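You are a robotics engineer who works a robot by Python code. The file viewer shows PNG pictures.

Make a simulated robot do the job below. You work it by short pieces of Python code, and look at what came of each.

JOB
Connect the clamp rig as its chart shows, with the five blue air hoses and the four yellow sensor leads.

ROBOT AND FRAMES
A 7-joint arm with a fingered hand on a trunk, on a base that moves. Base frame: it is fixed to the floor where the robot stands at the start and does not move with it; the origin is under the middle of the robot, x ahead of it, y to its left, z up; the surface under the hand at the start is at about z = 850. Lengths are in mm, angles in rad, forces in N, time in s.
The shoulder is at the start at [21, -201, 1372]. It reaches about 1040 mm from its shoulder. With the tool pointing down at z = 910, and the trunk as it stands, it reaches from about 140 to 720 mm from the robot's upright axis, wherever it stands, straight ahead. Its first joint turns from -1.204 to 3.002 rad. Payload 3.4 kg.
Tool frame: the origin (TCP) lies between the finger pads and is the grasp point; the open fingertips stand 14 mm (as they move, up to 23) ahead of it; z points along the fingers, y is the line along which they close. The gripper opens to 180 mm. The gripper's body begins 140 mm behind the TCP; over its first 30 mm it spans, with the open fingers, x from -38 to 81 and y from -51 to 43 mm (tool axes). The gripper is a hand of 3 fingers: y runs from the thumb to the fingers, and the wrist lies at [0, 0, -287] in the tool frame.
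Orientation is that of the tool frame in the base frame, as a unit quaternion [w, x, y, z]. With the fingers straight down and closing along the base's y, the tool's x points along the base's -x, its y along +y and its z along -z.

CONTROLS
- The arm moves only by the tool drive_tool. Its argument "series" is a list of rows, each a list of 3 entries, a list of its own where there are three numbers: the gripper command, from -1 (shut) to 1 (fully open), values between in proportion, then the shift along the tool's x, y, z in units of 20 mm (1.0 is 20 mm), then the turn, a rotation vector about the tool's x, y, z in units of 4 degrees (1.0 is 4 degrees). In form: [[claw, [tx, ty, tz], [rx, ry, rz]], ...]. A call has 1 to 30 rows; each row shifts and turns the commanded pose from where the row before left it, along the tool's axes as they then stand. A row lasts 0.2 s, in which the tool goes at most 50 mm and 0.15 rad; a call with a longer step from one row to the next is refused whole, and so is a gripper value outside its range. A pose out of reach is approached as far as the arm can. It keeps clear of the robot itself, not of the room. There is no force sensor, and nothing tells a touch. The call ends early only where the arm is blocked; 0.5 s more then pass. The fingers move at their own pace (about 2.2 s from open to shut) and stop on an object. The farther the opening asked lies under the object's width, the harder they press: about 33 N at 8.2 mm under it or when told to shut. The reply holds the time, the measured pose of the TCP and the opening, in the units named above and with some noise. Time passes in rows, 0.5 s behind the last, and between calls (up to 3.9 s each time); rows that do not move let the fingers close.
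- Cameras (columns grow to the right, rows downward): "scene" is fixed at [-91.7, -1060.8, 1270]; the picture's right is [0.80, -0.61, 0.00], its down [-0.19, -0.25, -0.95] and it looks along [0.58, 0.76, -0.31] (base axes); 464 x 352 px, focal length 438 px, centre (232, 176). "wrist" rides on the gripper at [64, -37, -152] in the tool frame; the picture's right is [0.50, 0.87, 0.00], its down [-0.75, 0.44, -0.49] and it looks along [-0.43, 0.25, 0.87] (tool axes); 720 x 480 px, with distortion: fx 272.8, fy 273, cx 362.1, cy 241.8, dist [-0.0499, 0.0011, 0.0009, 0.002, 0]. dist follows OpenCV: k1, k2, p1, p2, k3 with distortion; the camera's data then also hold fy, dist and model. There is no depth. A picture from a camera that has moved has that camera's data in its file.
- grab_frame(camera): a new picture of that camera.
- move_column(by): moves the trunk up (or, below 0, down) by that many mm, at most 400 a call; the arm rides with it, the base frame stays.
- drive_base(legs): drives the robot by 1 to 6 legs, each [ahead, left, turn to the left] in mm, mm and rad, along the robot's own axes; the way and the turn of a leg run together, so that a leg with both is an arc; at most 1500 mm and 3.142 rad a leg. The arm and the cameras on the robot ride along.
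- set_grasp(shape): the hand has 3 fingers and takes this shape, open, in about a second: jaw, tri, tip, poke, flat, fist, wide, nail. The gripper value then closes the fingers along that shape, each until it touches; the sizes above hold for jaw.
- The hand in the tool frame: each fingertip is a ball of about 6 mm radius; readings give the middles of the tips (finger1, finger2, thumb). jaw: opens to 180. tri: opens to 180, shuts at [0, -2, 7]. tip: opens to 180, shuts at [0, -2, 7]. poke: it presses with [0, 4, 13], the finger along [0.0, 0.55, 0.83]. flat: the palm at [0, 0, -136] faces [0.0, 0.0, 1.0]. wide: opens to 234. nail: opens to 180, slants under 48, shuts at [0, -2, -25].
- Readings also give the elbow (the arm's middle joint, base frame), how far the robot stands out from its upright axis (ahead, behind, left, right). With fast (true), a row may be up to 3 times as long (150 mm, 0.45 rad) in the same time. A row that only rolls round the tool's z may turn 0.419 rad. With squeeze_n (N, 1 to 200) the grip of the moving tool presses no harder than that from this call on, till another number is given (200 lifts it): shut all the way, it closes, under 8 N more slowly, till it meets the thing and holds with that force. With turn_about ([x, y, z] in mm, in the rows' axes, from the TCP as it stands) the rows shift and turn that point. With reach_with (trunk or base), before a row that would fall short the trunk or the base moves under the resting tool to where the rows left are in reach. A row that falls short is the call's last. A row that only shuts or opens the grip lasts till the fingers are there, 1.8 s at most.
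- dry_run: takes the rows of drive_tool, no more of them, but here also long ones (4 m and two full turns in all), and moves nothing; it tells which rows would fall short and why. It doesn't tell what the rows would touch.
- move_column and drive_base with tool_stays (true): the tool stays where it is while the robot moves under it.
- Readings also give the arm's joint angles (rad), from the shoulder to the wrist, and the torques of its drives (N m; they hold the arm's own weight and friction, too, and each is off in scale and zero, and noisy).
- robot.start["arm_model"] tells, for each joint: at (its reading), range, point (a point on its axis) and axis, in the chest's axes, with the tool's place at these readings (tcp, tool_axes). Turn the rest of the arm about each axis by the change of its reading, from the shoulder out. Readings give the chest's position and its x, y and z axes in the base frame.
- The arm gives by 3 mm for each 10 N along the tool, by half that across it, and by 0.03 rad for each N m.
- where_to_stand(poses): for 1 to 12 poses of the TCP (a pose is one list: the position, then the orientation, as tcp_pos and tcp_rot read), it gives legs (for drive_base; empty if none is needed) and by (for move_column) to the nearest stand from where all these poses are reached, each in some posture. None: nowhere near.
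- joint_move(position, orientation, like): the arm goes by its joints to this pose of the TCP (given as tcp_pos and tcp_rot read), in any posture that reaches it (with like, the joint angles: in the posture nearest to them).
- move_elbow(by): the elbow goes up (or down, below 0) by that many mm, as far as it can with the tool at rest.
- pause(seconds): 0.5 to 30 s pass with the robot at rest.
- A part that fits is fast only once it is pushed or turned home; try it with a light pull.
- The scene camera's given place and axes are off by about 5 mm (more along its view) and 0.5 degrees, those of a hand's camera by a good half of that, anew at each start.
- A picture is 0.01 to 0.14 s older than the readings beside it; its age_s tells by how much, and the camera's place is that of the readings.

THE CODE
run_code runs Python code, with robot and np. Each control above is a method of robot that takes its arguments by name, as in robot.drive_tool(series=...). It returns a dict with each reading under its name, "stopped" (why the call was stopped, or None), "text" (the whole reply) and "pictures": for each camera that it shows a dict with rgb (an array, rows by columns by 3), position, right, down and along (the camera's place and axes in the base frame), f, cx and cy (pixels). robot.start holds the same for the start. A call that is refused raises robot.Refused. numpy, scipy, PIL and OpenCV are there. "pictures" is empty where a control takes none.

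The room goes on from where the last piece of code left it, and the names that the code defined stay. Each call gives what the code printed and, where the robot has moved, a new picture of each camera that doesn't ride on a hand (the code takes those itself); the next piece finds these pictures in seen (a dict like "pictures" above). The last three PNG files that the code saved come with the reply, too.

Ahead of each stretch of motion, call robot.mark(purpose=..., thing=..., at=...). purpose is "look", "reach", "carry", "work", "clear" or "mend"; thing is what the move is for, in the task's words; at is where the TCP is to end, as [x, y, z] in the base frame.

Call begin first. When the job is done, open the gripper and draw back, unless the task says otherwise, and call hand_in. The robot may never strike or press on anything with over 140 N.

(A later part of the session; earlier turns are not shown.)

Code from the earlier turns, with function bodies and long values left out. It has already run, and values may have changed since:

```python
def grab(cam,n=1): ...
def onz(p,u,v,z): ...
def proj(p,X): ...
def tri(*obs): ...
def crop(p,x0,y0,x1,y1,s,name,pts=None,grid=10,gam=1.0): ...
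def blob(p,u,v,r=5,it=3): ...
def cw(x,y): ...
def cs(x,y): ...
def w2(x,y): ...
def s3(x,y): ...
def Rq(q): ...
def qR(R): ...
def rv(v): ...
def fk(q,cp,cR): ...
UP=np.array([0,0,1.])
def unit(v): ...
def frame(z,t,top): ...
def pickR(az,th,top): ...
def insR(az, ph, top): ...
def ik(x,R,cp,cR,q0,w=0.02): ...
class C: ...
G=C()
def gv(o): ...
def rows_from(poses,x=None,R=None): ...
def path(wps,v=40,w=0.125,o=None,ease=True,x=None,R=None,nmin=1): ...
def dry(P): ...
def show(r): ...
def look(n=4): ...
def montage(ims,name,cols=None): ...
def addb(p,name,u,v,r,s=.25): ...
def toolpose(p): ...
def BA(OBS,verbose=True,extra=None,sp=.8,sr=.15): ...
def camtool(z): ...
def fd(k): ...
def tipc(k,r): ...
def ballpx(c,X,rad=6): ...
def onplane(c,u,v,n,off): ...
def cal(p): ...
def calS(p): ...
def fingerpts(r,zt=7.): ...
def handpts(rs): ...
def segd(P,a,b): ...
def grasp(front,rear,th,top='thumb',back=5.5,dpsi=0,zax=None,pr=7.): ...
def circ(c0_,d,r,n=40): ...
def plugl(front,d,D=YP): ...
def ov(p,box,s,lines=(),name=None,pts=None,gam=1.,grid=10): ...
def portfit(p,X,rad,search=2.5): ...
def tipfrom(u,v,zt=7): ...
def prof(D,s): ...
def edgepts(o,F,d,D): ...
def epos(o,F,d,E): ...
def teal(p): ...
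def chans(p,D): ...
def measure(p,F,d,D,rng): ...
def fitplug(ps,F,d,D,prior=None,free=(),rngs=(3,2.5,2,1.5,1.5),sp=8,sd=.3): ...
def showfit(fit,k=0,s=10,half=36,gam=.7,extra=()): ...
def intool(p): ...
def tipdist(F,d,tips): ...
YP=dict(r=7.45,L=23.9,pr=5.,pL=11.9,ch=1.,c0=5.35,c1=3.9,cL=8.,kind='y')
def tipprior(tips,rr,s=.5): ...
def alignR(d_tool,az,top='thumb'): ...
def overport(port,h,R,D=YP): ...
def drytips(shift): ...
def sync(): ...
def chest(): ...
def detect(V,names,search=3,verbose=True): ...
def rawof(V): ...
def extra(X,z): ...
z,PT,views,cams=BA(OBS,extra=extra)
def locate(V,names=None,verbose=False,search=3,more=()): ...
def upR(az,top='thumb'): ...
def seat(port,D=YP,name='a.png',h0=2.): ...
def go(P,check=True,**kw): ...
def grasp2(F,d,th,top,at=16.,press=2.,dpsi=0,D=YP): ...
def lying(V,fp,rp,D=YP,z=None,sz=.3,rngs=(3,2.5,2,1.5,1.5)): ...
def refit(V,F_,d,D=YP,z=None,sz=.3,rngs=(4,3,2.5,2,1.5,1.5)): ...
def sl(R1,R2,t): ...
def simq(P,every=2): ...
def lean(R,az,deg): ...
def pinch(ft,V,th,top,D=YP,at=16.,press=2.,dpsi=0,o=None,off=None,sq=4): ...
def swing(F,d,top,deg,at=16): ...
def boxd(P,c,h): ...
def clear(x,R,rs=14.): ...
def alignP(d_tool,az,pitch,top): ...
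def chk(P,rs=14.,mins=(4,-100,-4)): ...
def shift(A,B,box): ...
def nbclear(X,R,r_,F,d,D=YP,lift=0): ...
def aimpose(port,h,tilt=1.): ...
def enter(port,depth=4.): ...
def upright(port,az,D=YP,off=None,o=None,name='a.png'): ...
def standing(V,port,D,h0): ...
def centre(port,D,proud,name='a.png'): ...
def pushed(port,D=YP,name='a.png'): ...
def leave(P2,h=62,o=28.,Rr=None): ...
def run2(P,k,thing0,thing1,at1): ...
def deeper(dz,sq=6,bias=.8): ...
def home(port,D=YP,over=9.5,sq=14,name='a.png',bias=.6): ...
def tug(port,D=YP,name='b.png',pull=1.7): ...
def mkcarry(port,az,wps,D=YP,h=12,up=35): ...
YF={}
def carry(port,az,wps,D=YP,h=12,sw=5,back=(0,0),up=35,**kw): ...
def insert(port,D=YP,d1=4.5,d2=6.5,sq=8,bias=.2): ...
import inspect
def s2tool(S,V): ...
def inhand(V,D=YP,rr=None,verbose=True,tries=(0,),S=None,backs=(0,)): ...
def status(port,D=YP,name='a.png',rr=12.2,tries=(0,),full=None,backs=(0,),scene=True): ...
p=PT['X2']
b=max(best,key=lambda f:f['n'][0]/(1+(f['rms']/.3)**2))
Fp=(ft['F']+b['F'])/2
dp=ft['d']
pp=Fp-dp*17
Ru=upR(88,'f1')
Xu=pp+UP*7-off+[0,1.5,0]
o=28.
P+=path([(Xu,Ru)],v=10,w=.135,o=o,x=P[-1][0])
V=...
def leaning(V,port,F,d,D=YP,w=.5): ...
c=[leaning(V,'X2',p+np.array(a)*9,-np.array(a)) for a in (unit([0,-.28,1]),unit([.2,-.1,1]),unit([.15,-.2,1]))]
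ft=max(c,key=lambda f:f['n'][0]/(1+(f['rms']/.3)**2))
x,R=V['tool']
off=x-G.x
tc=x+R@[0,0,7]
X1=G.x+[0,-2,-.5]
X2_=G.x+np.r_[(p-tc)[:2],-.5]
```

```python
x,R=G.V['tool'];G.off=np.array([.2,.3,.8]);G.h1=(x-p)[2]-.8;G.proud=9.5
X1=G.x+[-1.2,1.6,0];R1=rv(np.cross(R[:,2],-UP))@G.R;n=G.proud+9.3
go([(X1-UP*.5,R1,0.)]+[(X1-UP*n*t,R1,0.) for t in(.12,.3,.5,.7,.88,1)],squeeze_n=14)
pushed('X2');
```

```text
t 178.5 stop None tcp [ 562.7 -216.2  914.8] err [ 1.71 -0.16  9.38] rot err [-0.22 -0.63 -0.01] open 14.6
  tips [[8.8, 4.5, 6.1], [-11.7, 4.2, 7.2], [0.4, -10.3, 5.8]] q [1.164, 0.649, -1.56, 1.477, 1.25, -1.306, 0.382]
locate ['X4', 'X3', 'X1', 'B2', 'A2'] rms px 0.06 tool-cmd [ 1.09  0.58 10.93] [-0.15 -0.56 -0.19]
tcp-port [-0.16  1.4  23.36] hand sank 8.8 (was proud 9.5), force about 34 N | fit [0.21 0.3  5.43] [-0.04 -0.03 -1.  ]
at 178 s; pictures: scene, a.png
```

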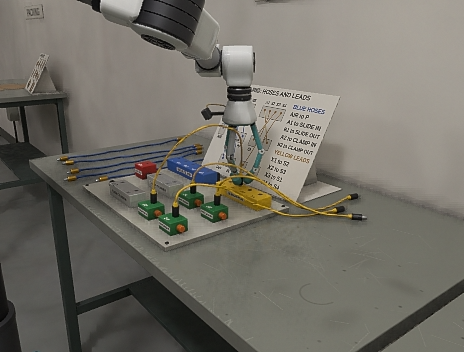

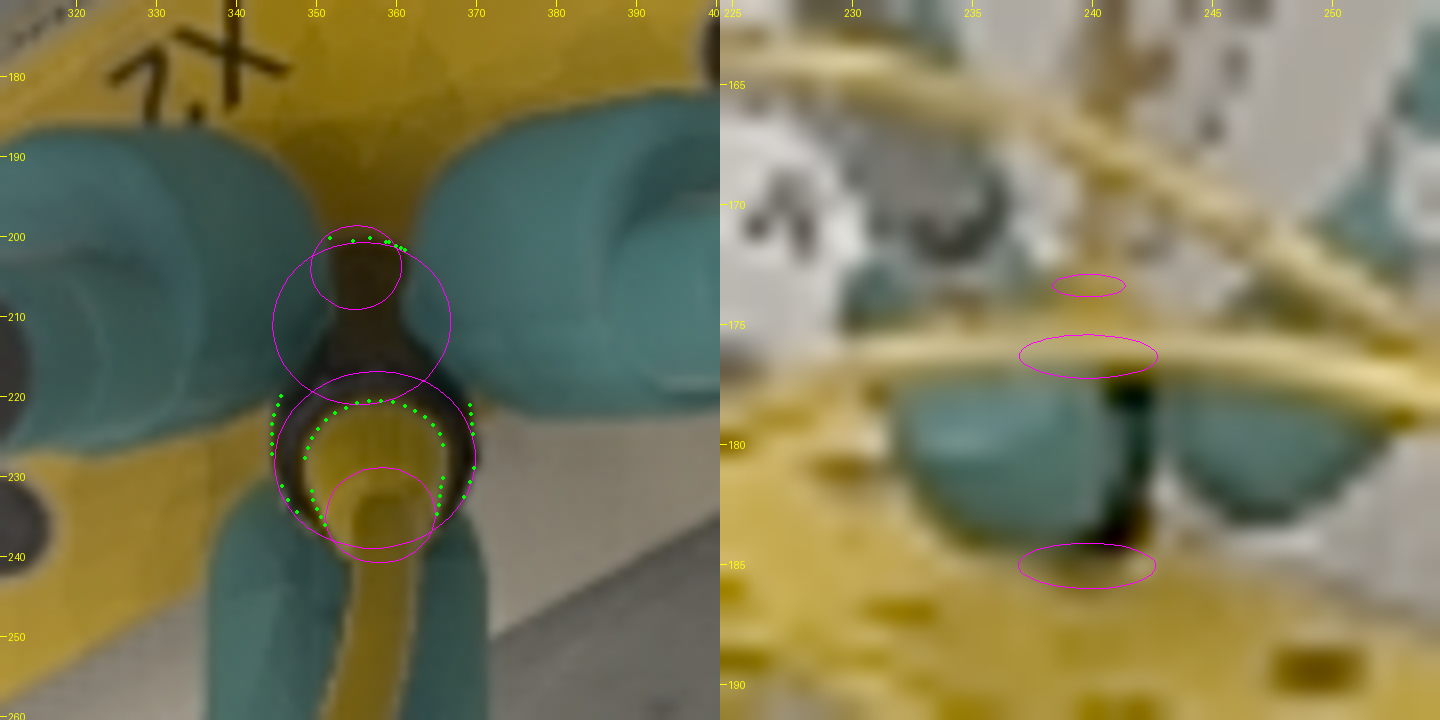

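```python
V=locate(cal(look(8)));x,R=V['tool'];S=calS(grab('scene',32))
for h0 in (0,2,4,6):
    ft=fitplug([V],p+UP*h0,-UP,YP,prior=lambda F,d:np.r_[(F+d*(F[2]-p[2]+3)-p)[:2]/.3,d[:2]/.1,(F[2]-p[2]-h0)/.1]);print(h0,ft['F']-p,ft['d'],round(ft['rms'],3),ft['n'])
u=proj(S,p)[0]
montage([ov(S,(u[0]-12,u[1]-18,u[0]+12,u[1]+6),30,[],gam=.6,grid=5),ov(S,(u[0]-12,u[1]-18,u[0]+12,u[1]+6),30,[circ(p+UP*h,UP,7.45) for h in(0,3,24,27)],gam=.6,grid=5)],'a.png')
crop(V,0,0,720,480,2,'b.png',grid=50)
print(G.last.keys());print(G.last['text'])
```

```text
locate ['X4', 'X3', 'X1', 'B2', 'A2'] rms px 0.05 tool-cmd [ 1.09  0.58 10.93] [-0.15 -0.56 -0.19]
0 [ 2.2  -0.02  0.03] [-0.05  0.02 -1.  ] 0.501 [49]
2 [ 0.85 -0.25  2.04] [-0.08 -0.02 -1.  ] 0.298 [50]
4 [ 2.05 -0.07  4.02] [ 0.01 -0.03 -1.  ] 0.446 [53]
6 [1.27 0.29 6.01] [ 0.01 -0.04 -1.  ] 0.323 [54]
dict_keys(['stopped', 'text', 'time_s', 'tcp_pos', 'tcp_rot', 'opening', 'shape', 'fingertips', 'joint angles', 'joint torques', 'elbow', "joints allow a turn about the tool's z of", 'trunk travel left (down, up)', 'robot x, y, heading', 'stands out', 'chest position', 'chest axes', 'pictures'])
time_s: 178.5
tcp_pos: [562.7, -216.2, 914.8]
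tcp_rot: [0.007, 0.515, 0.857, 0.003]
opening: 14.6
shape: jaw
fingertips: [[8.8, 4.5, 6.1], [-11.7, 4.2, 7.2], [0.4, -10.3, 5.8]]
joint angles: [1.164, 0.649, -1.56, 1.477, 1.25, -1.306, 0.382]
joint torques: [11.98, -0.85, 3.52, 1.34, 0.22, 1.63, -0.11]
elbow: [265.0, -407.7, 1305.1]
joints allow a turn about the tool's z of: [3.665, -3.316]
trunk travel left (down, up): [-537.0, 6.0]
robot x, y, heading: [-56.9, -0.6, 0.006]
stands out: [677.0, 274.0, 238.0, 486.0]
chest position: [-56.4, -6.2, 1430.9]
chest axes: [[1.0, 0.0, 0.0006], [0.0, 1.0, 0.0039], [-0.0006, -0.0039, 1.0]]
at 178 s; pictures: a.png, b.png
```

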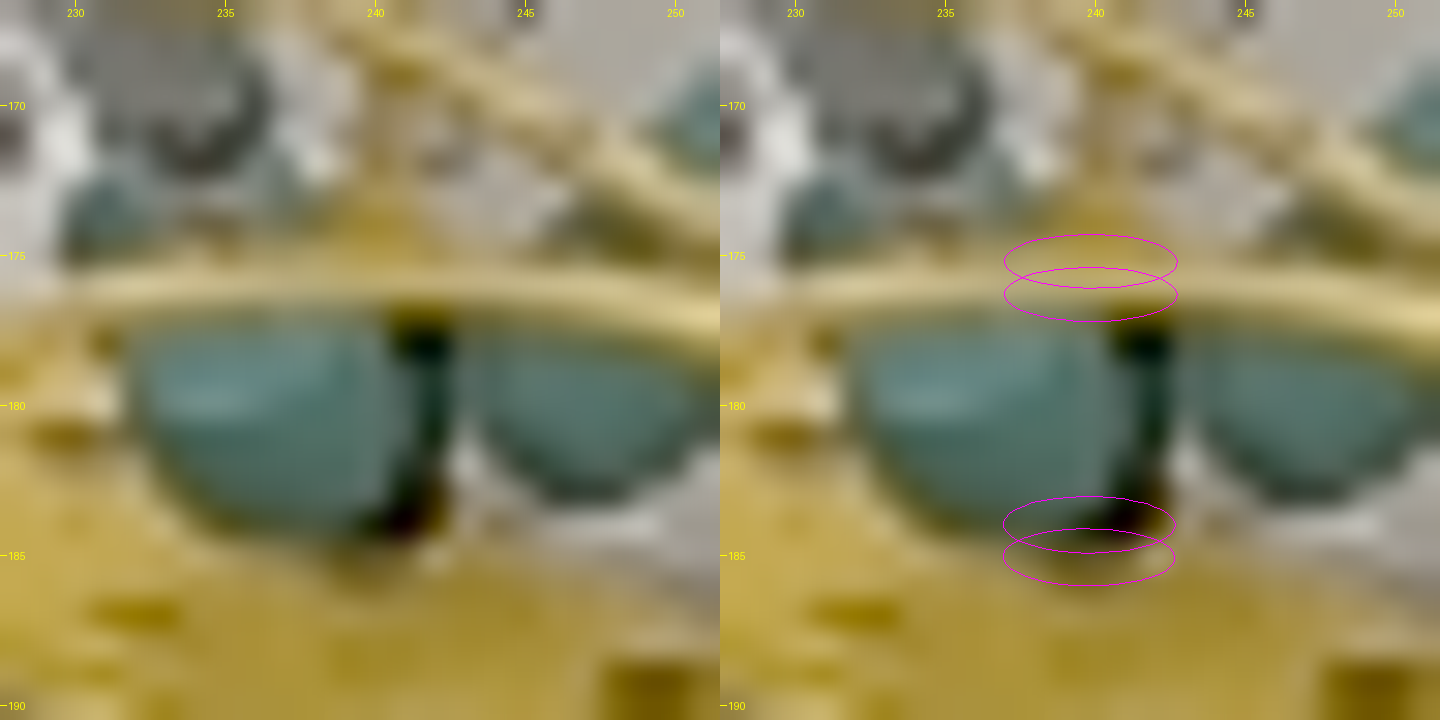

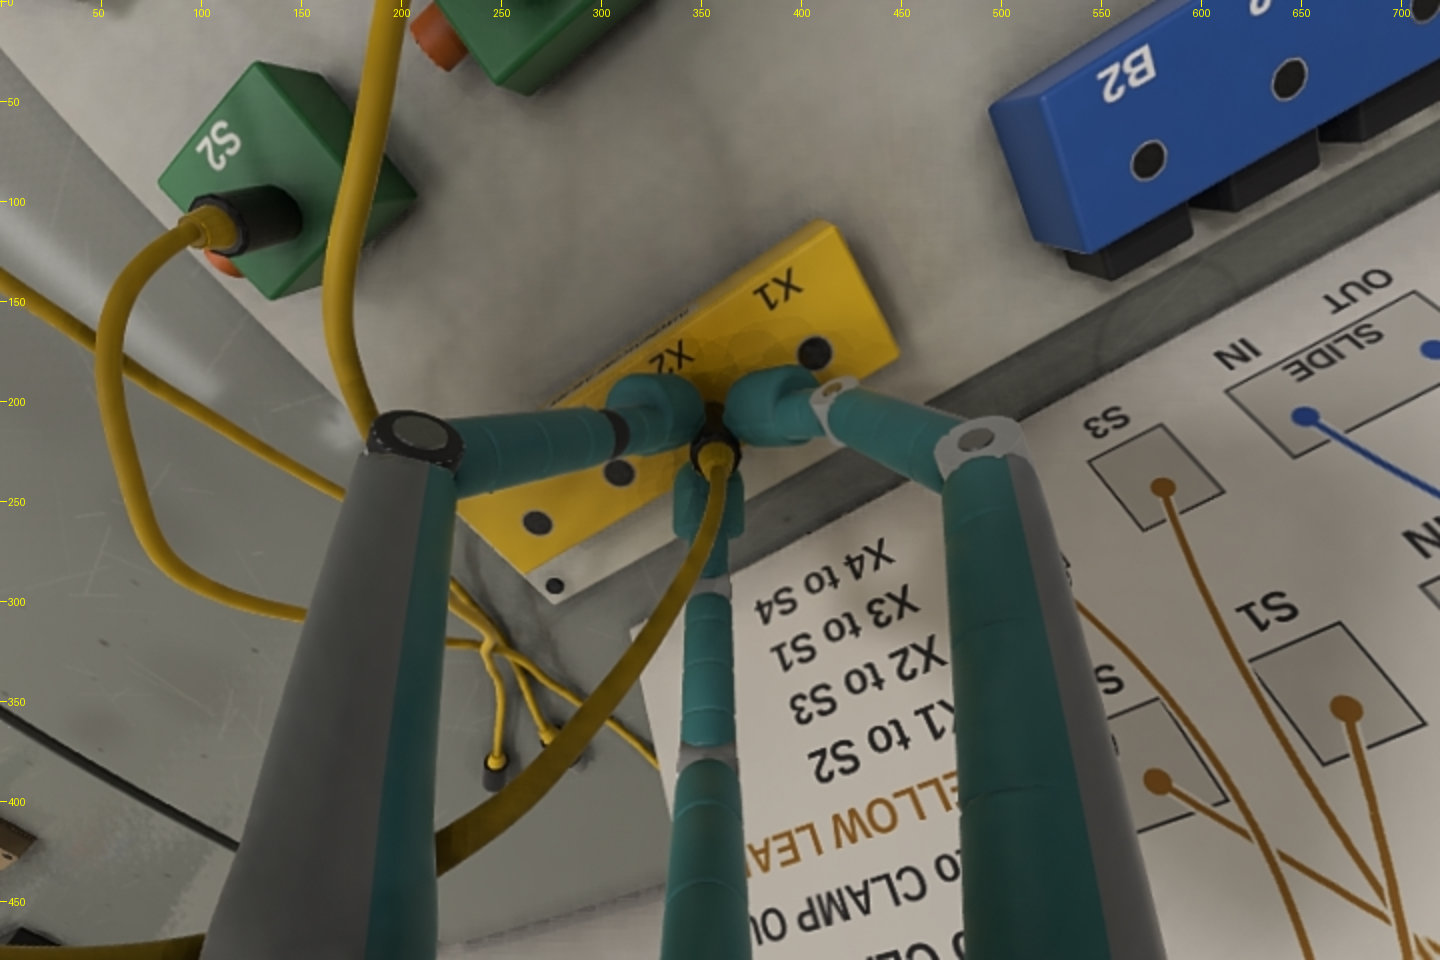

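```python
go([(G.x+[-1,-.5,0],G.R,0.),(G.x+[-2,-1,0],G.R,0.)])
pushed('X2');
```

```text
t 179.0 stop None tcp [ 561.9 -216.1  912.1] err [2.91 0.94 6.68] rot err [-0.1  -0.44 -0.01] open 14.6
  tips [[8.8, 4.5, 6.1], [-11.7, 4.2, 7.2], [0.4, -10.3, 5.8]] q [1.161, 0.649, -1.56, 1.477, 1.25, -1.302, 0.38]
locate ['X4', 'X3', 'X1', 'B2', 'A2'] rms px 0.07 tool-cmd [2.75 1.49 7.16] [-0.12 -0.45 -0.12]
tcp-port [-0.51  1.3  19.6 ] hand sank 12.5 (was proud 9.5), force about 21 N | fit [0.63 0.17 3.16] [ 0.01 -0.04 -1.  ]
at 179 s; pictures: scene, a.png
```

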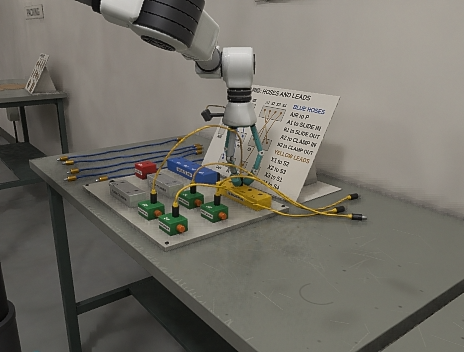

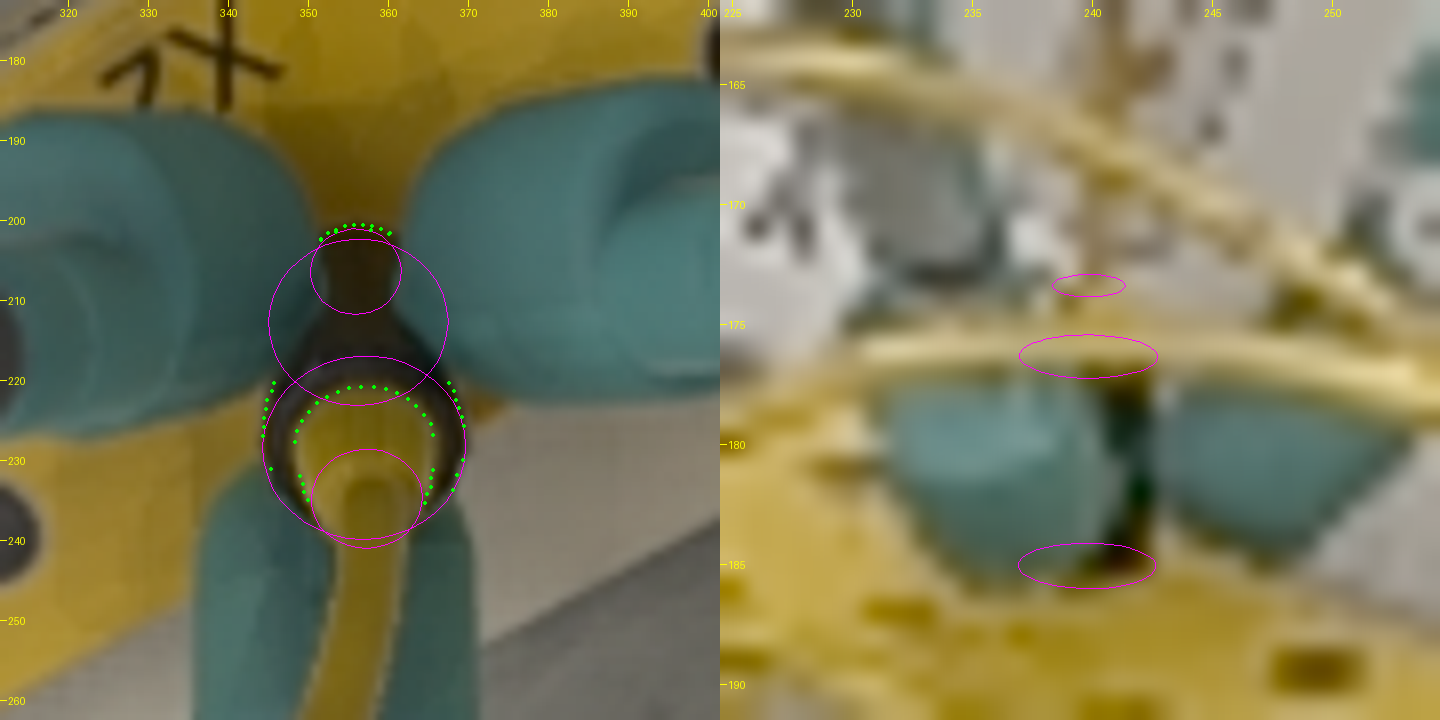

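```python
h=(G.V['tool'][0]-p)[2];f=(G.V['tool'][0]-G.x-G.off)[2];n=f*1.2+2.0
go([(G.x+UP*n*t+np.array([1.5,.7,0])*t,G.R,0.) for t in(.5,.85,1)]);V=pushed('X2',YP,'a.png');print('rose',(V['tool'][0]-p)[2]-h)
print(YF)
crop(G.S,260,170,400,240,10,'b.png',grid=10)
```

```text
[[ 30,  30,  29],
        [ 30,  30,  29],
        [ 30,  29,  28],
        ...,
        [115, 114, 104],
        [115, 115, 104],
        [114, 115, 104]],

       [[ 30,  30,  29],
        [ 30,  30,  29],
        [ 30,  29,  28],
        ...,
        [115, 115, 104],
        [115, 115, 104],
        [115, 115, 104]]], shape=(352, 464, 3), dtype=uint8), '_c': ('y', [array([[133.63, 133.63, 133.63, ..., 153.67, 154.14, 153.67],
       [133.09, 133.63, 133.63, ..., 153.67, 153.67, 153.67],
       [132.54, 133.09, 133.09, ..., 153.67, 154.14, 154.14],
       ...,
       [ 65.73,  65.73,  64.62, ..., 128.69, 128.69, 128.69],
       [ 65.73,  65.73,  65.73, ..., 128.69, 128.69, 128.69],
       [ 65.73,  65.73,  65.73, ..., 128.69, 128.69, 128.69]], shape=(352, 464)), array([[130.17, 130.17, 129.98, ..., 150.68, 151.  , 150.36],
       [129.61, 130.17, 130.17, ..., 150.68, 150.68, 150.68],
       [129.43, 129.61, 129.8 , ..., 150.84, 151.  , 150.84],
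       ...,
       [ 65.73,  65.36,  64.62, ..., 126.81, 126.43, 126.62],
       [ 65.36,  65.36,  64.62, ..., 126.43, 126.62, 126.43],
       [ 65.36,  65.36,  64.62, ..., 126.62, 126.62, 126.62]], shape=(352, 464)), array([[-10. , -10. , -11. , ..., -11.5, -12.5, -12. ],
       [-10. , -10. , -10. , ..., -11.5, -11.5, -11.5],
       [ -9.5, -10. , -10.5, ..., -12. , -12.5, -12. ],
       ...,
       [ -0. ,  -1. ,  -0. , ..., -10. , -10.5, -11. ],
       [ -1. ,  -1. ,  -1.5, ..., -10.5, -11. , -10.5],
       [ -1. ,  -1. ,  -1.5, ..., -11. , -11. , -11. ]], shape=(352, 464))], array([[0., 0., 0., ..., 0., 0., 0.],
       [0., 0., 0., ..., 0., 0., 0.],
       [0., 0., 0., ..., 0., 0., 0.],
       ...,
       [0., 0., 0., ..., 0., 0., 0.],
       [0., 0., 0., ..., 0., 0., 0.],
       [0., 0., 0., ..., 0., 0., 0.]], shape=(352, 464)))}, [np.int64(0), np.int64(1), np.int64(2), np.int64(3), np.int64(4), np.int64(5), np.int64(6), np.int64(7), np.int64(8), np.int64(9), np.int64(10), np.int64(11), np.int64(12), np.int64(13), np.int64(14), np.int64(15), np.int64(16), np.int64(17), np.int64(18), np.int64(19), np.int64(20), np.int64(21), np.int64(22), np.int64(23), np.int64(24), np.int64(25), np.int64(26), np.int64(27), np.int64(32), np.int64(33), np.int64(34), np.int64(35), np.int64(36), np.int64(37), np.int64(38), np.int64(40), np.int64(41), np.int64(42), np.int64(43), np.int64(44), np.int64(45), np.int64(46), np.int64(47), np.int64(48), np.int64(49), np.int64(50), np.int64(52), np.int64(53), np.int64(54), np.int64(56), np.int64(57), np.int64(58), np.int64(60), np.int64(61), np.int64(62), np.int64(64), np.int64(65), np.int64(67), np.int64(68), np.int64(70), np.int64(71), np.int64(73), np.int64(74), np.int64(76), np.int64(77), np.int64(78), np.int64(79), np.int64(80), np.int64(81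), np.int64(82), np.int64(83), np.int64(84), np.int64(85), np.int64(86), np.int64(87), np.int64(88), np.int64(89), np.int64(90), np.int64(91), np.int64(92), np.int64(94), np.int64(95), np.int64(97), np.int64(99), np.int64(100), np.int64(101), np.int64(103), np.int64(104), np.int64(105)], array([[350.02, 199.69],
       [348.73, 193.45],
       [350.48, 199.65],
       [349.2 , 193.44],
       [350.94, 199.59],
       [349.69, 193.54],
       [351.4 , 199.52],
       [350.18, 193.66],
       [351.86, 199.48],
       [350.65, 193.66],
       [352.33, 199.45],
       [351.11, 193.6 ],
       [352.77, 199.29],
       [351.57, 193.54],
       [353.17, 198.95],
       [352.04, 193.53],
       [353.59, 198.67],
       [352.5 , 193.51],
       [354.04, 198.56],
       [352.96, 193.49],
       [354.5 , 198.54],
       [353.42, 193.44],
       [354.97, 198.54],
       [353.88, 193.41],
       [355.43, 198.51],
       [354.33, 193.31],
       [355.89, 198.47],
       [354.75, 193.06],
       [357.49, 197.41],
       [356.67, 193.48],
       [357.87, 196.85],
       [357.15, 193.44],
       [358.31, 196.59],
       [357.62, 193.38],
       [358.77, 196.5 ],
       [347.12, 198.59],
       [346.49, 195.74],
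       [347.53, 198.54],
       [346.84, 195.56],
       [347.93, 198.51],
       [347.22, 195.44],
       [348.33, 198.48],
       [347.6 , 195.31],
       [348.74, 198.43],
       [347.94, 195.1 ],
       [355.47, 192.91],
       [348.79, 194.95],
       [349.19, 199.77],
       [355.83, 192.89],
       [349.03, 194.94],
       [348.81, 199.7 ],
       [356.16, 193.07],
       [349.25, 195.06],
       [348.42, 199.57],
       [356.47, 193.32],
       [349.47, 195.23],
       [356.91, 193.48],
       [349.72, 195.4 ],
       [357.34, 193.76],
       [350.01, 195.59],
       [357.5 , 194.25],
       [350.25, 195.86],
       [357.52, 194.78],
       [350.35, 196.22],
       [357.53, 195.28],
       [360.37, 194.74],
       [350.41, 196.58],
       [357.54, 195.75],
       [360.47, 195.08],
       [350.48, 196.93],
       [357.57, 196.21],
       [360.31, 195.41],
       [350.44, 197.29],
       [357.58, 196.66],
       [360.08, 195.69],
       [350.36, 197.62],
       [357.54, 197.09],
       [359.92, 195.92],
       [350.29, 197.93],
       [357.35, 197.46],
       [350.18, 198.22],
       [357.11, 197.76],
       [349.99, 198.42],
       [356.81, 197.94],
       [359.39, 196.24],
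       [349.72, 198.49],
       [356.6 , 198.22],
       [359.31, 196.38],
       [349.42, 198.33]]), array([[ 0.18,  0.98],
       [-0.18, -0.98],
       [ 0.18,  0.98],
       [-0.18, -0.98],
       [ 0.18,  0.98],
       [-0.18, -0.98],
       [ 0.18,  0.98],
       [-0.18, -0.98],
       [ 0.18,  0.98],
       [-0.18, -0.98],
       [ 0.18,  0.98],
       [-0.18, -0.98],
       [ 0.18,  0.98],
       [-0.18, -0.98],
       [ 0.18,  0.98],
       [-0.18, -0.98],
       [ 0.18,  0.98],
       [-0.18, -0.98],
       [ 0.18,  0.98],
       [-0.18, -0.98],
       [ 0.18,  0.98],
       [-0.18, -0.98],
       [ 0.18,  0.98],
       [-0.18, -0.98],
       [ 0.18,  0.98],
       [-0.18, -0.98],
       [ 0.18,  0.98],
       [-0.18, -0.98],
       [ 0.18,  0.98],
       [-0.18, -0.98],
       [ 0.18,  0.98],
       [-0.18, -0.98],
       [ 0.18,  0.98],
       [-0.18, -0.98],
       [ 0.18,  0.98],
       [-0.05,  1.  ],
       [-0.41, -0.91],
       [-0.05,  1.  ],
       [-0.41, -0.91],
       [-0.05,  1.  ],
       [-0.41, -0.91],
       [-0.05,  1.  ],
       [-0.41, -0.91],
       [-0.05,  1.  ],
       [-0.41, -0.91],
       [ 0.05, -1.  ],
       [ 0.06, -1.  ],
       [-0.07,  1.  ],
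       [ 0.28, -0.96],
       [ 0.29, -0.96],
       [-0.3 ,  0.95],
       [ 0.47, -0.88],
       [ 0.48, -0.88],
       [-0.49,  0.87],
       [ 0.62, -0.78],
       [ 0.63, -0.78],
       [ 0.74, -0.67],
       [ 0.75, -0.66],
       [ 0.83, -0.56],
       [ 0.83, -0.55],
       [ 0.9 , -0.44],
       [ 0.9 , -0.44],
       [ 0.95, -0.33],
       [ 0.95, -0.32],
       [ 0.98, -0.21],
       [ 0.98, -0.21],
       [ 0.98, -0.2 ],
       [ 1.  , -0.08],
       [ 1.  , -0.08],
       [ 1.  , -0.08],
       [ 1.  ,  0.05],
       [ 1.  ,  0.05],
       [ 1.  ,  0.04],
       [ 0.98,  0.18],
       [ 0.98,  0.19],
       [ 0.98,  0.18],
       [ 0.94,  0.33],
       [ 0.94,  0.33],
       [ 0.95,  0.32],
       [ 0.87,  0.48],
       [ 0.88,  0.48],
       [ 0.77,  0.64],
       [ 0.77,  0.63],
       [ 0.61,  0.79],
       [ 0.61,  0.79],
       [ 0.62,  0.79],
       [ 0.41,  0.91],
       [ 0.41,  0.91],
       [ 0.41,  0.91]]), array([0.89, 1.  , 1.  , 1.  , 1.  , 1.  , 1.  , 1.  , 1.  , 1.  , 1.  , 1.  , 1.  , 1.  , 1.  , 1.  , 1.  , 1.  , 1.  , 1.  , 1.  , 1.  , 1.  , 1.  , 1.  ,
       1.  , 1.  , 1.  , 1.  , 1.  , 0.76, 1.  , 0.63, 0.6 , 0.66, 1.  , 1.  , 1.  , 1.  , 1.  , 1.  , 1.  , 1.  , 1.  , 1.  , 1.  , 1.  , 0.98, 1.  , 1.  ,
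       1.  , 1.  , 1.  , 1.  , 1.  , 1.  , 1.  , 1.  , 1.  , 1.  , 1.  , 1.  , 1.  , 1.  , 1.  , 0.43, 1.  , 1.  , 0.47, 1.  , 1.  , 0.43, 1.  , 1.  , 0.38,
       1.  , 1.  , 0.37, 1.  , 1.  , 1.  , 1.  , 1.  , 1.  , 0.37, 1.  , 1.  , 0.44, 1.  ]), 107)], 'rms': np.float64(0.19105104558211683), 'sd': array([1.  , 0.68, 0.3 , 0.03, 0.01]), 'n': [89]}}
at 180 s; pictures: scene, a.png, b.png
```

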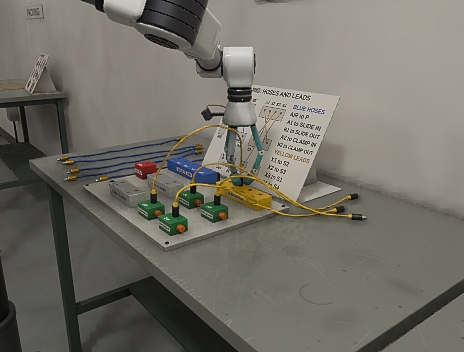

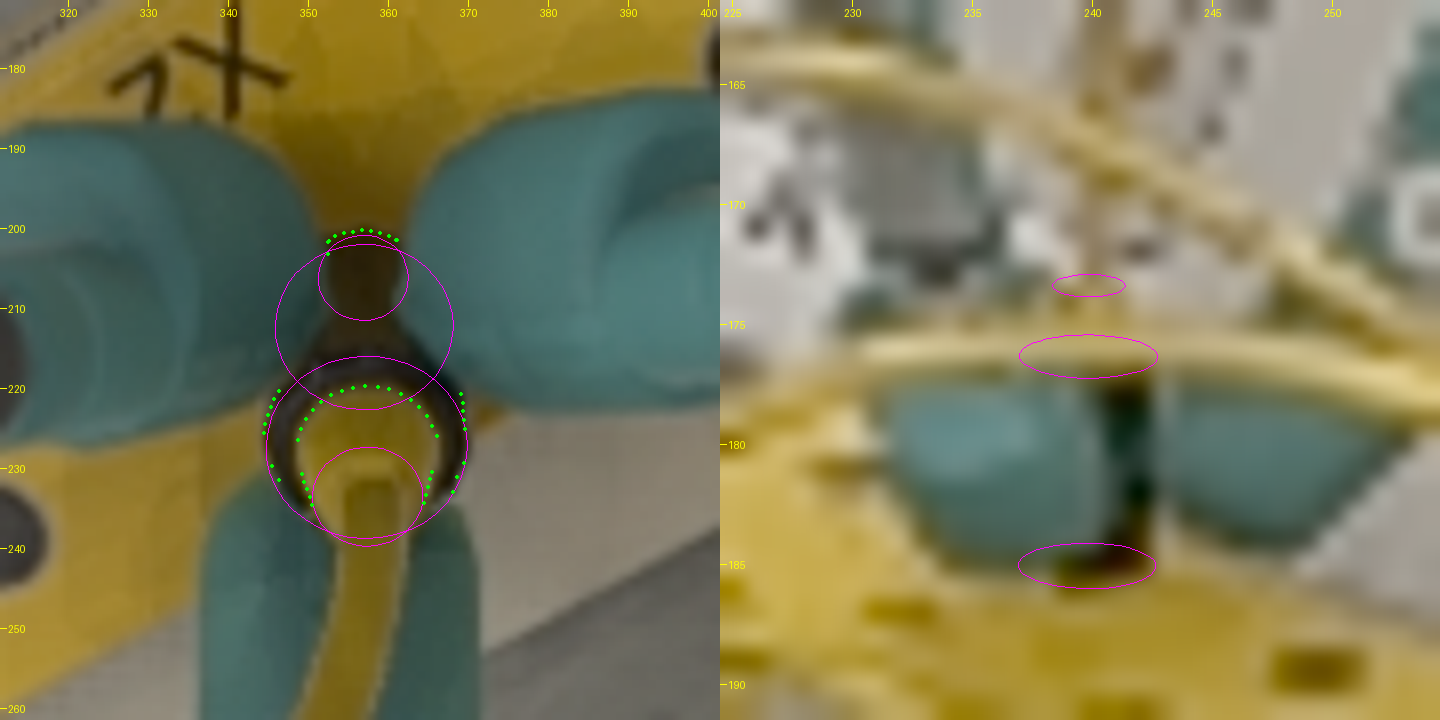

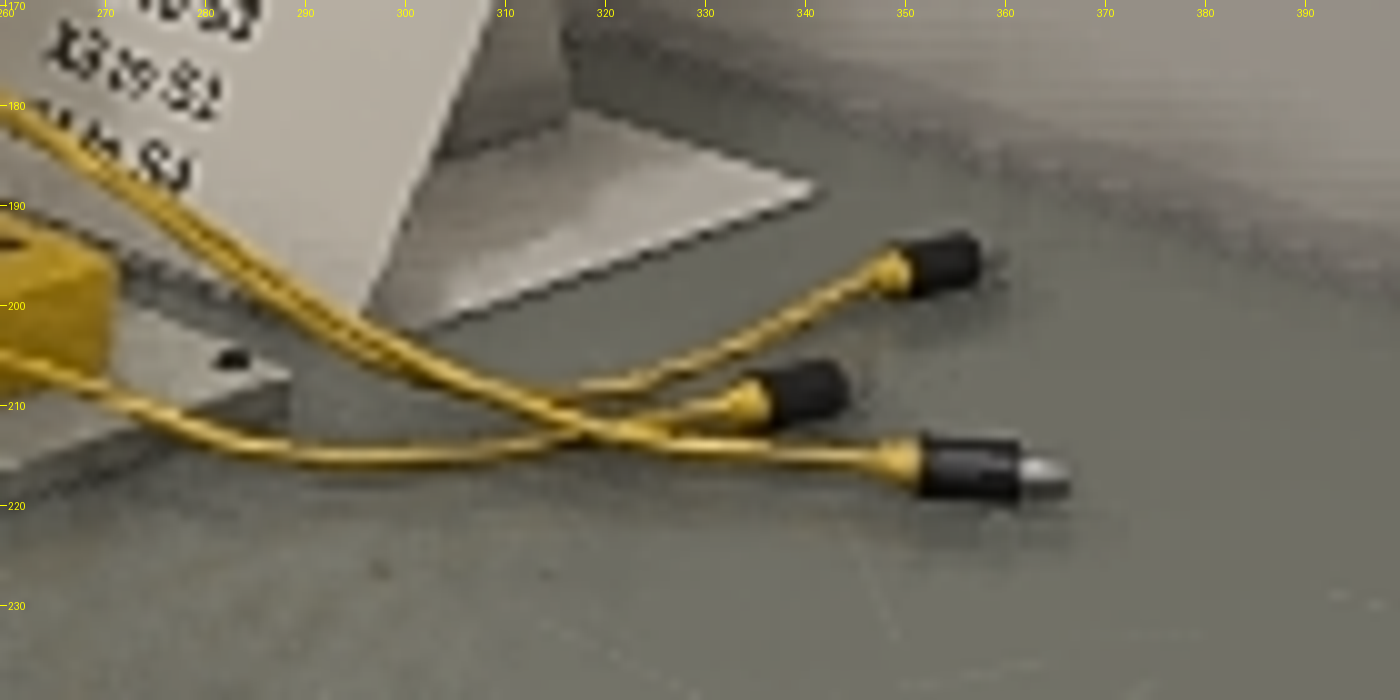

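```python
V=pushed('X2',YP,'a.png');print('rose',(V['tool'][0]-p)[2]-h)
S=G.S
for k in ('Y3','Y2','Y1'):
    f=refit(S,YF[k]['F'],YF[k]['d'],rngs=(2,1.5,1.5));YF[k]=dict(F=f['F'],d=f['d'])
```

```text
locate ['X4', 'X3', 'X1', 'B2', 'A2'] rms px 0.06 tool-cmd [ 0.66  0.65 -0.91] [-0.11 -0.2  -0.11]
tcp-port [-1.09  1.17 21.16] hand sank 11.0 (was proud 9.5), force about -6 N | fit [0.48 0.28 3.33] [ 0.02 -0.03 -1.  ]
rose 1.5616753062545286
F [ 716.35 -487.48  857.63] az -52.8 dz 0.01 sd [0.   0.   0.   0.   0.01] rms 0.26 [98]
F [ 819.75 -388.37  857.69] az -7.6 dz -0.04 sd [0.98 0.66 0.3  0.03 0.01] rms 0.22 [92]
F [ 720.79 -425.66  857.71] az -8.1 dz -0.04 sd [0.91 0.67 0.3  0.03 0.02] rms 0.31 [91]
at 180 s; pictures: a.png
```

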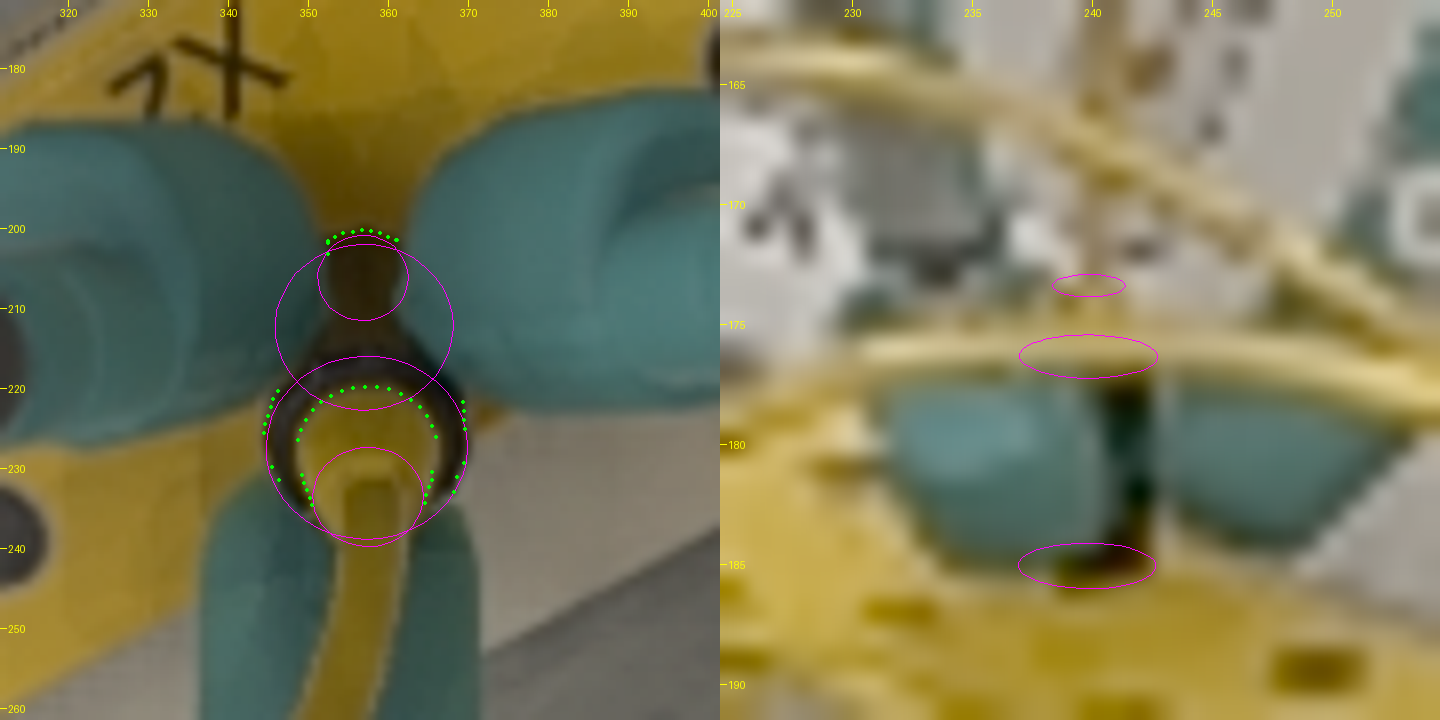

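```python
Xg,Rg=grasp2(YF['Y3']['F'],YF['Y3']['d'],44,'thumb',17.5,1.5)
Xh=Xg+UP*25
print(Xg,Rg[:,2])
P=leave([(np.array([590,-300,1095.]),sl(G.R,Rg,.2)),(np.array([670,-440,1010.]),sl(G.R,Rg,.65)),(Xh+[-2,3,30],Rg),(Xh,Rg)],h=150,o=29.)
chk(P,20);simq(P,3)
print(nbclear(Xg,Rg,20,YF['Y1']['F'],YF['Y1']['d']))
```

```text
[ 705.66 -473.42  866.04] [ 0.44 -0.57 -0.69]
rows 23 min clearance chart/rig/table [39.12  3.57 22.08] [22  0 22]
every row is in reach
0 [ 1.17  0.66 -1.58  1.48  1.27 -1.29  0.38] 0.0 0.0 [ 265. -412. 1307.] [ 559. -217. 1201.]
3 [ 1.27  0.71 -1.54  1.59  1.33 -1.4   0.41] 0.0 0.0 [ 265. -428. 1340.] [ 559. -217. 1275.]
6 [ 1.4   0.74 -1.52  1.65  1.42 -1.54  0.37] 0.0 0.0 [ 269. -435. 1381.] [ 563. -213. 1360.]
9 [ 1.49  0.72 -1.62  1.5   1.37 -1.61 -0.09] 0.0 0.0 [ 275. -431. 1405.] [ 596. -253. 1375.]
12 [ 1.48  0.68 -1.75  1.34  1.23 -1.52 -0.49] 0.0 0.0 [ 283. -419. 1398.] [ 618. -279. 1330.]
15 [ 1.42  0.64 -1.87  1.2   1.06 -1.35 -0.79] 0.0 0.0 [ 288. -406. 1371.] [ 622. -295. 1261.]
18 [ 1.34  0.62 -1.96  1.15  0.86 -1.19 -0.98] 0.0 0.0 [ 285. -400. 1344.] [ 605. -297. 1195.]
21 [ 1.21  0.59 -2.03  1.02  0.64 -0.99 -1.09] 0.0 0.0 [ 277. -389. 1300.] [ 579. -307. 1111.]
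22 [ 1.17  0.55 -2.02  0.94  0.63 -0.95 -1.1 ] 0.0 0.0 [ 277. -377. 1284.] [ 581. -309. 1091.]
[-4.32 -1.08 14.33 15.3 ]
at 180 s; pictures: scene
```

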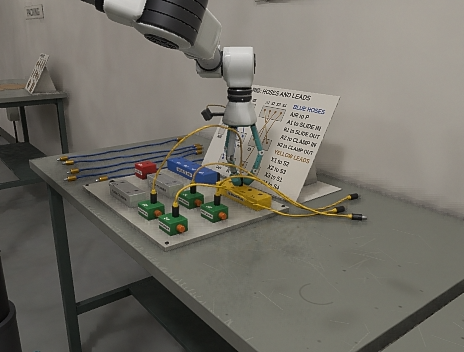

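```python
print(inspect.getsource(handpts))
for th in (42,44,47,50):
  for dp in (-10,0,10):
    Xg,Rg=grasp2(YF['Y3']['F'],YF['Y3']['d'],th,'thumb',17.5,1.5,dp)
    print(th,dp,nbclear(Xg,Rg,20,YF['Y1']['F'],YF['Y1']['d']),nbclear(Xg,Rg,20,YF['Y1']['F']+[-3,-5,0],YF['Y1']['d']),nbclear(Xg,Rg,13,YF['Y1']['F'],YF['Y1']['d']))
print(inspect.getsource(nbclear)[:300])
```

```text
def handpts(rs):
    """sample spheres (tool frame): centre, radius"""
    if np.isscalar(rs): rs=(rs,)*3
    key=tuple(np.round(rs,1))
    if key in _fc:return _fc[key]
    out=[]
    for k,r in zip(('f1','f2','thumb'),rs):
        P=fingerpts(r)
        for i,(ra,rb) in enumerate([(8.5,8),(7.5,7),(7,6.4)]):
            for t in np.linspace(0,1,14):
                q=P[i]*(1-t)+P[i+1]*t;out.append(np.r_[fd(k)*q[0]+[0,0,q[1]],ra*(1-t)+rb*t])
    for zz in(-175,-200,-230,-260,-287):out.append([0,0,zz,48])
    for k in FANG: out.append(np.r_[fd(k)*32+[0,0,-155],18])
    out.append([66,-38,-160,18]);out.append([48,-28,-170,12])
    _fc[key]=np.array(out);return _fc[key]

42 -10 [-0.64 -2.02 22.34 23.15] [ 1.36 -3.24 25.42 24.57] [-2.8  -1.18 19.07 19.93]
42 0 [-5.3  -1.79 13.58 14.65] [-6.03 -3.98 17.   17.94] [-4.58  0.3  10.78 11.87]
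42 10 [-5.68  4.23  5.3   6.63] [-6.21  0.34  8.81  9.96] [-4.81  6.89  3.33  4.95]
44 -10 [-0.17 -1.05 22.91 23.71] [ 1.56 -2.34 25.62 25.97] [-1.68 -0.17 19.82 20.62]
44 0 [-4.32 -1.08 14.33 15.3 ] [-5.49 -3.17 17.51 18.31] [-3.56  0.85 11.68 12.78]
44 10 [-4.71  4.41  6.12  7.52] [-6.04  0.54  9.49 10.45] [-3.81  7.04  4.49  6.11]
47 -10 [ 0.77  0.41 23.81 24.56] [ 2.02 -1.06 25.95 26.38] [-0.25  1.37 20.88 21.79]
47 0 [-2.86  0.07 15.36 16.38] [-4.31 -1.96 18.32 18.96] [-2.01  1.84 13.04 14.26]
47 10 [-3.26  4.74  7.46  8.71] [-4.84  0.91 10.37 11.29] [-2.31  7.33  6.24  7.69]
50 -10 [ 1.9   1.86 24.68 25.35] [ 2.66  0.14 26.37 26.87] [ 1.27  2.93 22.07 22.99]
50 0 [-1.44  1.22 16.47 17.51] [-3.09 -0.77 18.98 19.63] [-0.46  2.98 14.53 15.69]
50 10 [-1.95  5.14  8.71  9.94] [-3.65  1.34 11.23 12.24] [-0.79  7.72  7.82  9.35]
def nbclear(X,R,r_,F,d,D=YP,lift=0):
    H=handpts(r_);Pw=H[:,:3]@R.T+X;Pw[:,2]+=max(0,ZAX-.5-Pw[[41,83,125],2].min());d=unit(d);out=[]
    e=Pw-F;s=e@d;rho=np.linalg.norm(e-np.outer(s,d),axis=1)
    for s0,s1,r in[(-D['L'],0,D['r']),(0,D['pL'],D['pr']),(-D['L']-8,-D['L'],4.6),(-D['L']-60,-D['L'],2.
at 180 s; pictures: none, as the robot has not moved
```

```python
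Xg,Rg=grasp2(YF['Y3']['F'],YF['Y3']['d'],46,'thumb',18,1.5,-8);Xh=Xg+UP*25
P=leave([(np.array([590,-300,1095.]),sl(G.R,Rg,.2)),(np.array([670,-440,1010.]),sl(G.R,Rg,.65)),(Xh+[-2,3,30],Rg),(Xh,Rg)],h=150,o=29.)
if chk(P,20):
    run2(P,7,G.thing+' at X2','yellow sensor lead from S1',Xg);G.thing='yellow sensor lead from S1'
    V=locate(cal(look(6)));S=calS(grab('scene',16))
    ft=refit(V,YF['Y3']['F'],YF['Y3']['d']);f2=refit([V,S],ft['F'],ft['d'],rngs=(1.5,1.5))
    crop(V,0,0,720,480,2,'b.png',grid=50);showfit(f2,s=8,half=45).save('a.png')
```

```text
rows 22 min clearance chart/rig/table [33.47  3.57 22.15] [21  0 21]
every row is in reach
t 186.4 stop None tcp [ 705.7 -473.   891.8] err [0.15 0.31 0.76] rot err [ 0.    0.32 -0.03] open 30.3
  tips [[19.0, 11.1, 7.9], [-18.3, 10.3, 6.8], [0.5, -21.2, 7.0]] q [1.187, 0.464, -2.016, 0.834, 0.787, -1.028, -1.117]
locate [] rms px 0.00 tool-cmd [-0.41  1.87  0.39] [-0.06  0.1   0.09]
F [ 716.24 -486.28  857.61] az -46.6 dz -0.04 sd [0.26 0.18 0.3  0.01 0.01] rms 0.15 [63]
F [ 716.41 -486.39  857.26] az -46.7 dz -0.04 sd [0.16 0.11 0.21 0.01 0.01] rms 0.24 [63, 64]
at 186 s; pictures: scene, b.png, a.png
```

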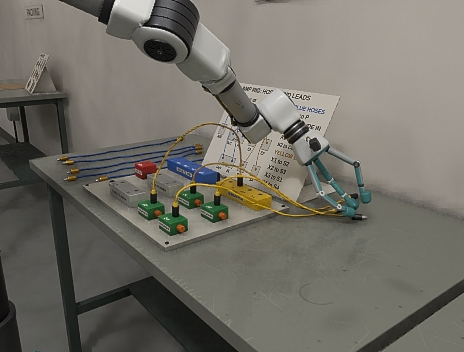

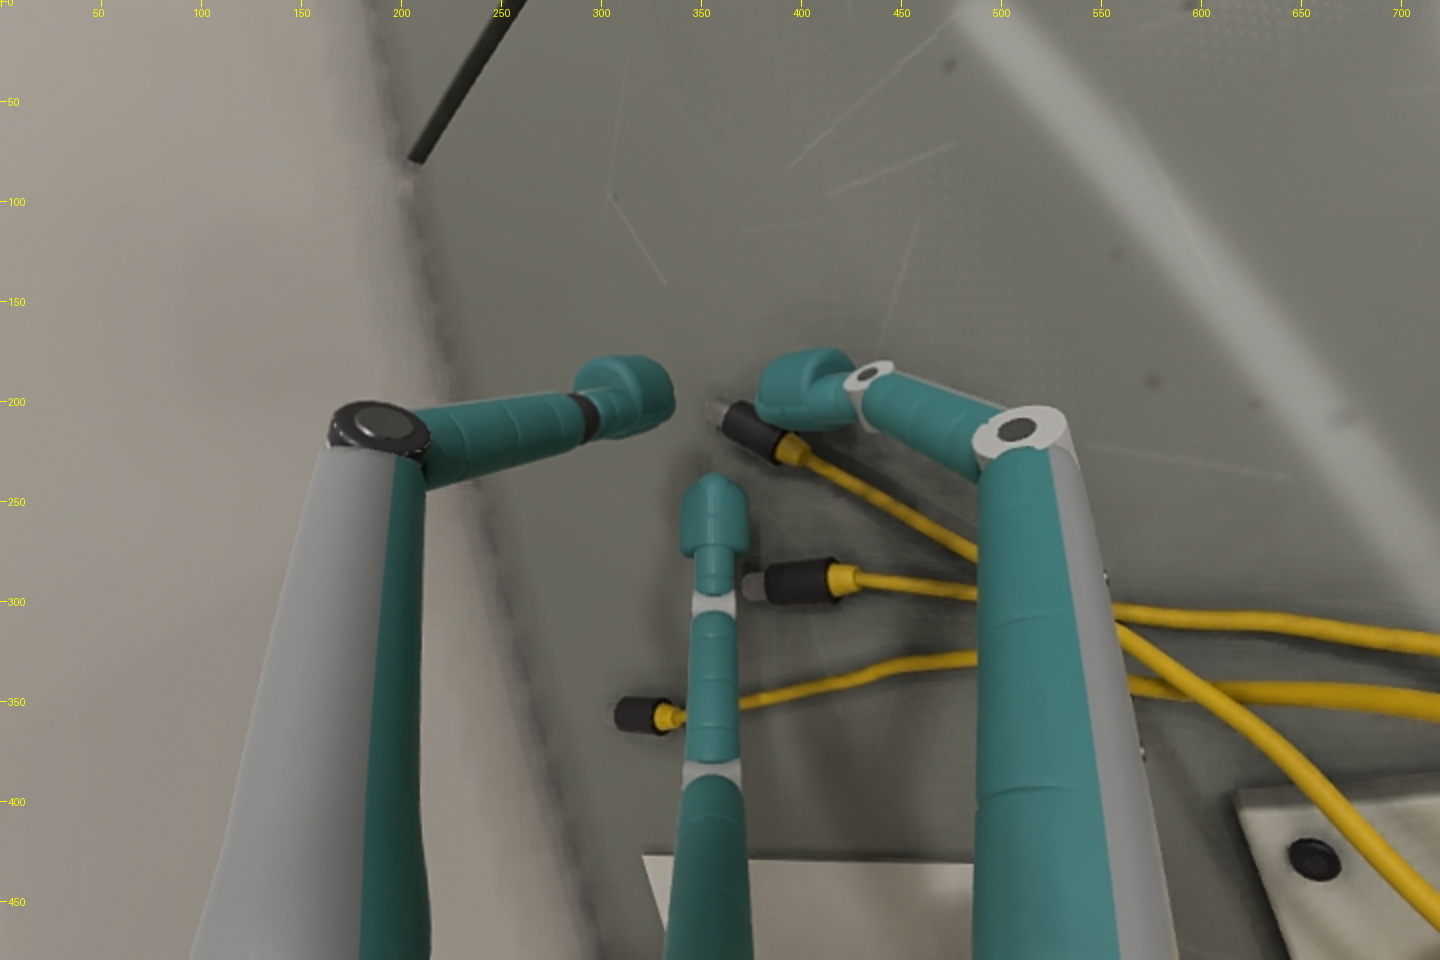

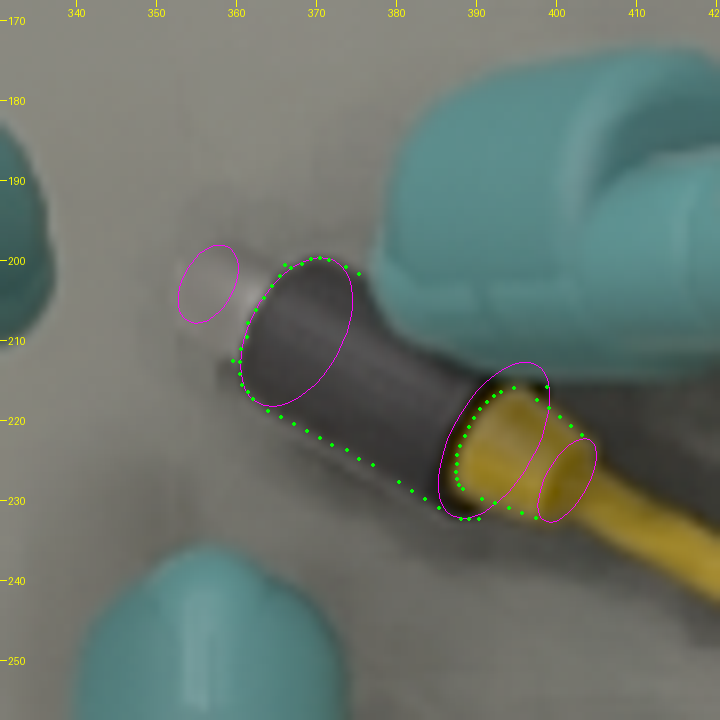

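```python
n1=lying(V,(383,291),(415,289));n2=lying(V,(310,357),(331,357))
YF['Y1']=dict(F=n1['F'],d=n1['d'])
for dp in (0,-5,-8,-12):
    Xg,Rg=grasp2(f2['F'],f2['d'],46,'thumb',18,1.5,dp);print(dp,nbclear(Xg,Rg,20,n1['F'],n1['d']),nbclear(Xg,Rg,13,n1['F'],n1['d']))
```

```text
F [ 722.35 -424.6   857.52] az -9.3 dz -0.01 sd [0.26 0.07 0.34 0.01 0.01] rms 0.15 [101]
F [ 821.5  -386.9   857.71] az -7.4 dz -0.02 sd [0.45 0.12 0.29 0.01 0.01] rms 0.13 [82]
0 [-2.85  5.16  7.99  9.28] [-1.61  7.67  6.85  8.31]
-5 [-2.77  2.26 11.82 12.97] [-1.58  4.53  9.96 11.36]
-8 [-2.66  0.79 14.25 15.27] [-1.48  2.99 12.08 13.34]
-12 [-2.44  0.02 17.59 18.47] [-1.23  1.69 15.09 16.18]
at 186 s; pictures: none, as the robot has not moved
```

```python
f2['F'][2]=857.6
V2=pinch(f2,V,48,'thumb',at=18,press=1.5,dpsi=-4)
ft=inhand(V2,tries=(0,-6,6));showfit(ft,s=8,half=45).save('a.png');crop(V2,0,0,720,480,2,'b.png',grid=50)
```

```text
t 188.8 stop None tcp [ 704.6 -474.   867.4] err [-0.21  1.57  1.8 ] rot err [ 0.23 -0.2   0.14] open 13.0
  tips [[13.3, 7.4, 7.5], [-10.7, 4.3, 7.3], [0.2, -11.4, 6.4]] q [1.176, 0.541, -2.068, 0.908, 0.721, -0.859, -1.154]
F [ 0.06 -5.74 20.09] d [-0.06 -0.71  0.7 ] tilt 45.7 rms 0.08 [40] [-18.9  -15.51  -5.54] [12.22 11.82 13.74]
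at 189 s; pictures: scene, a.png, b.png
```

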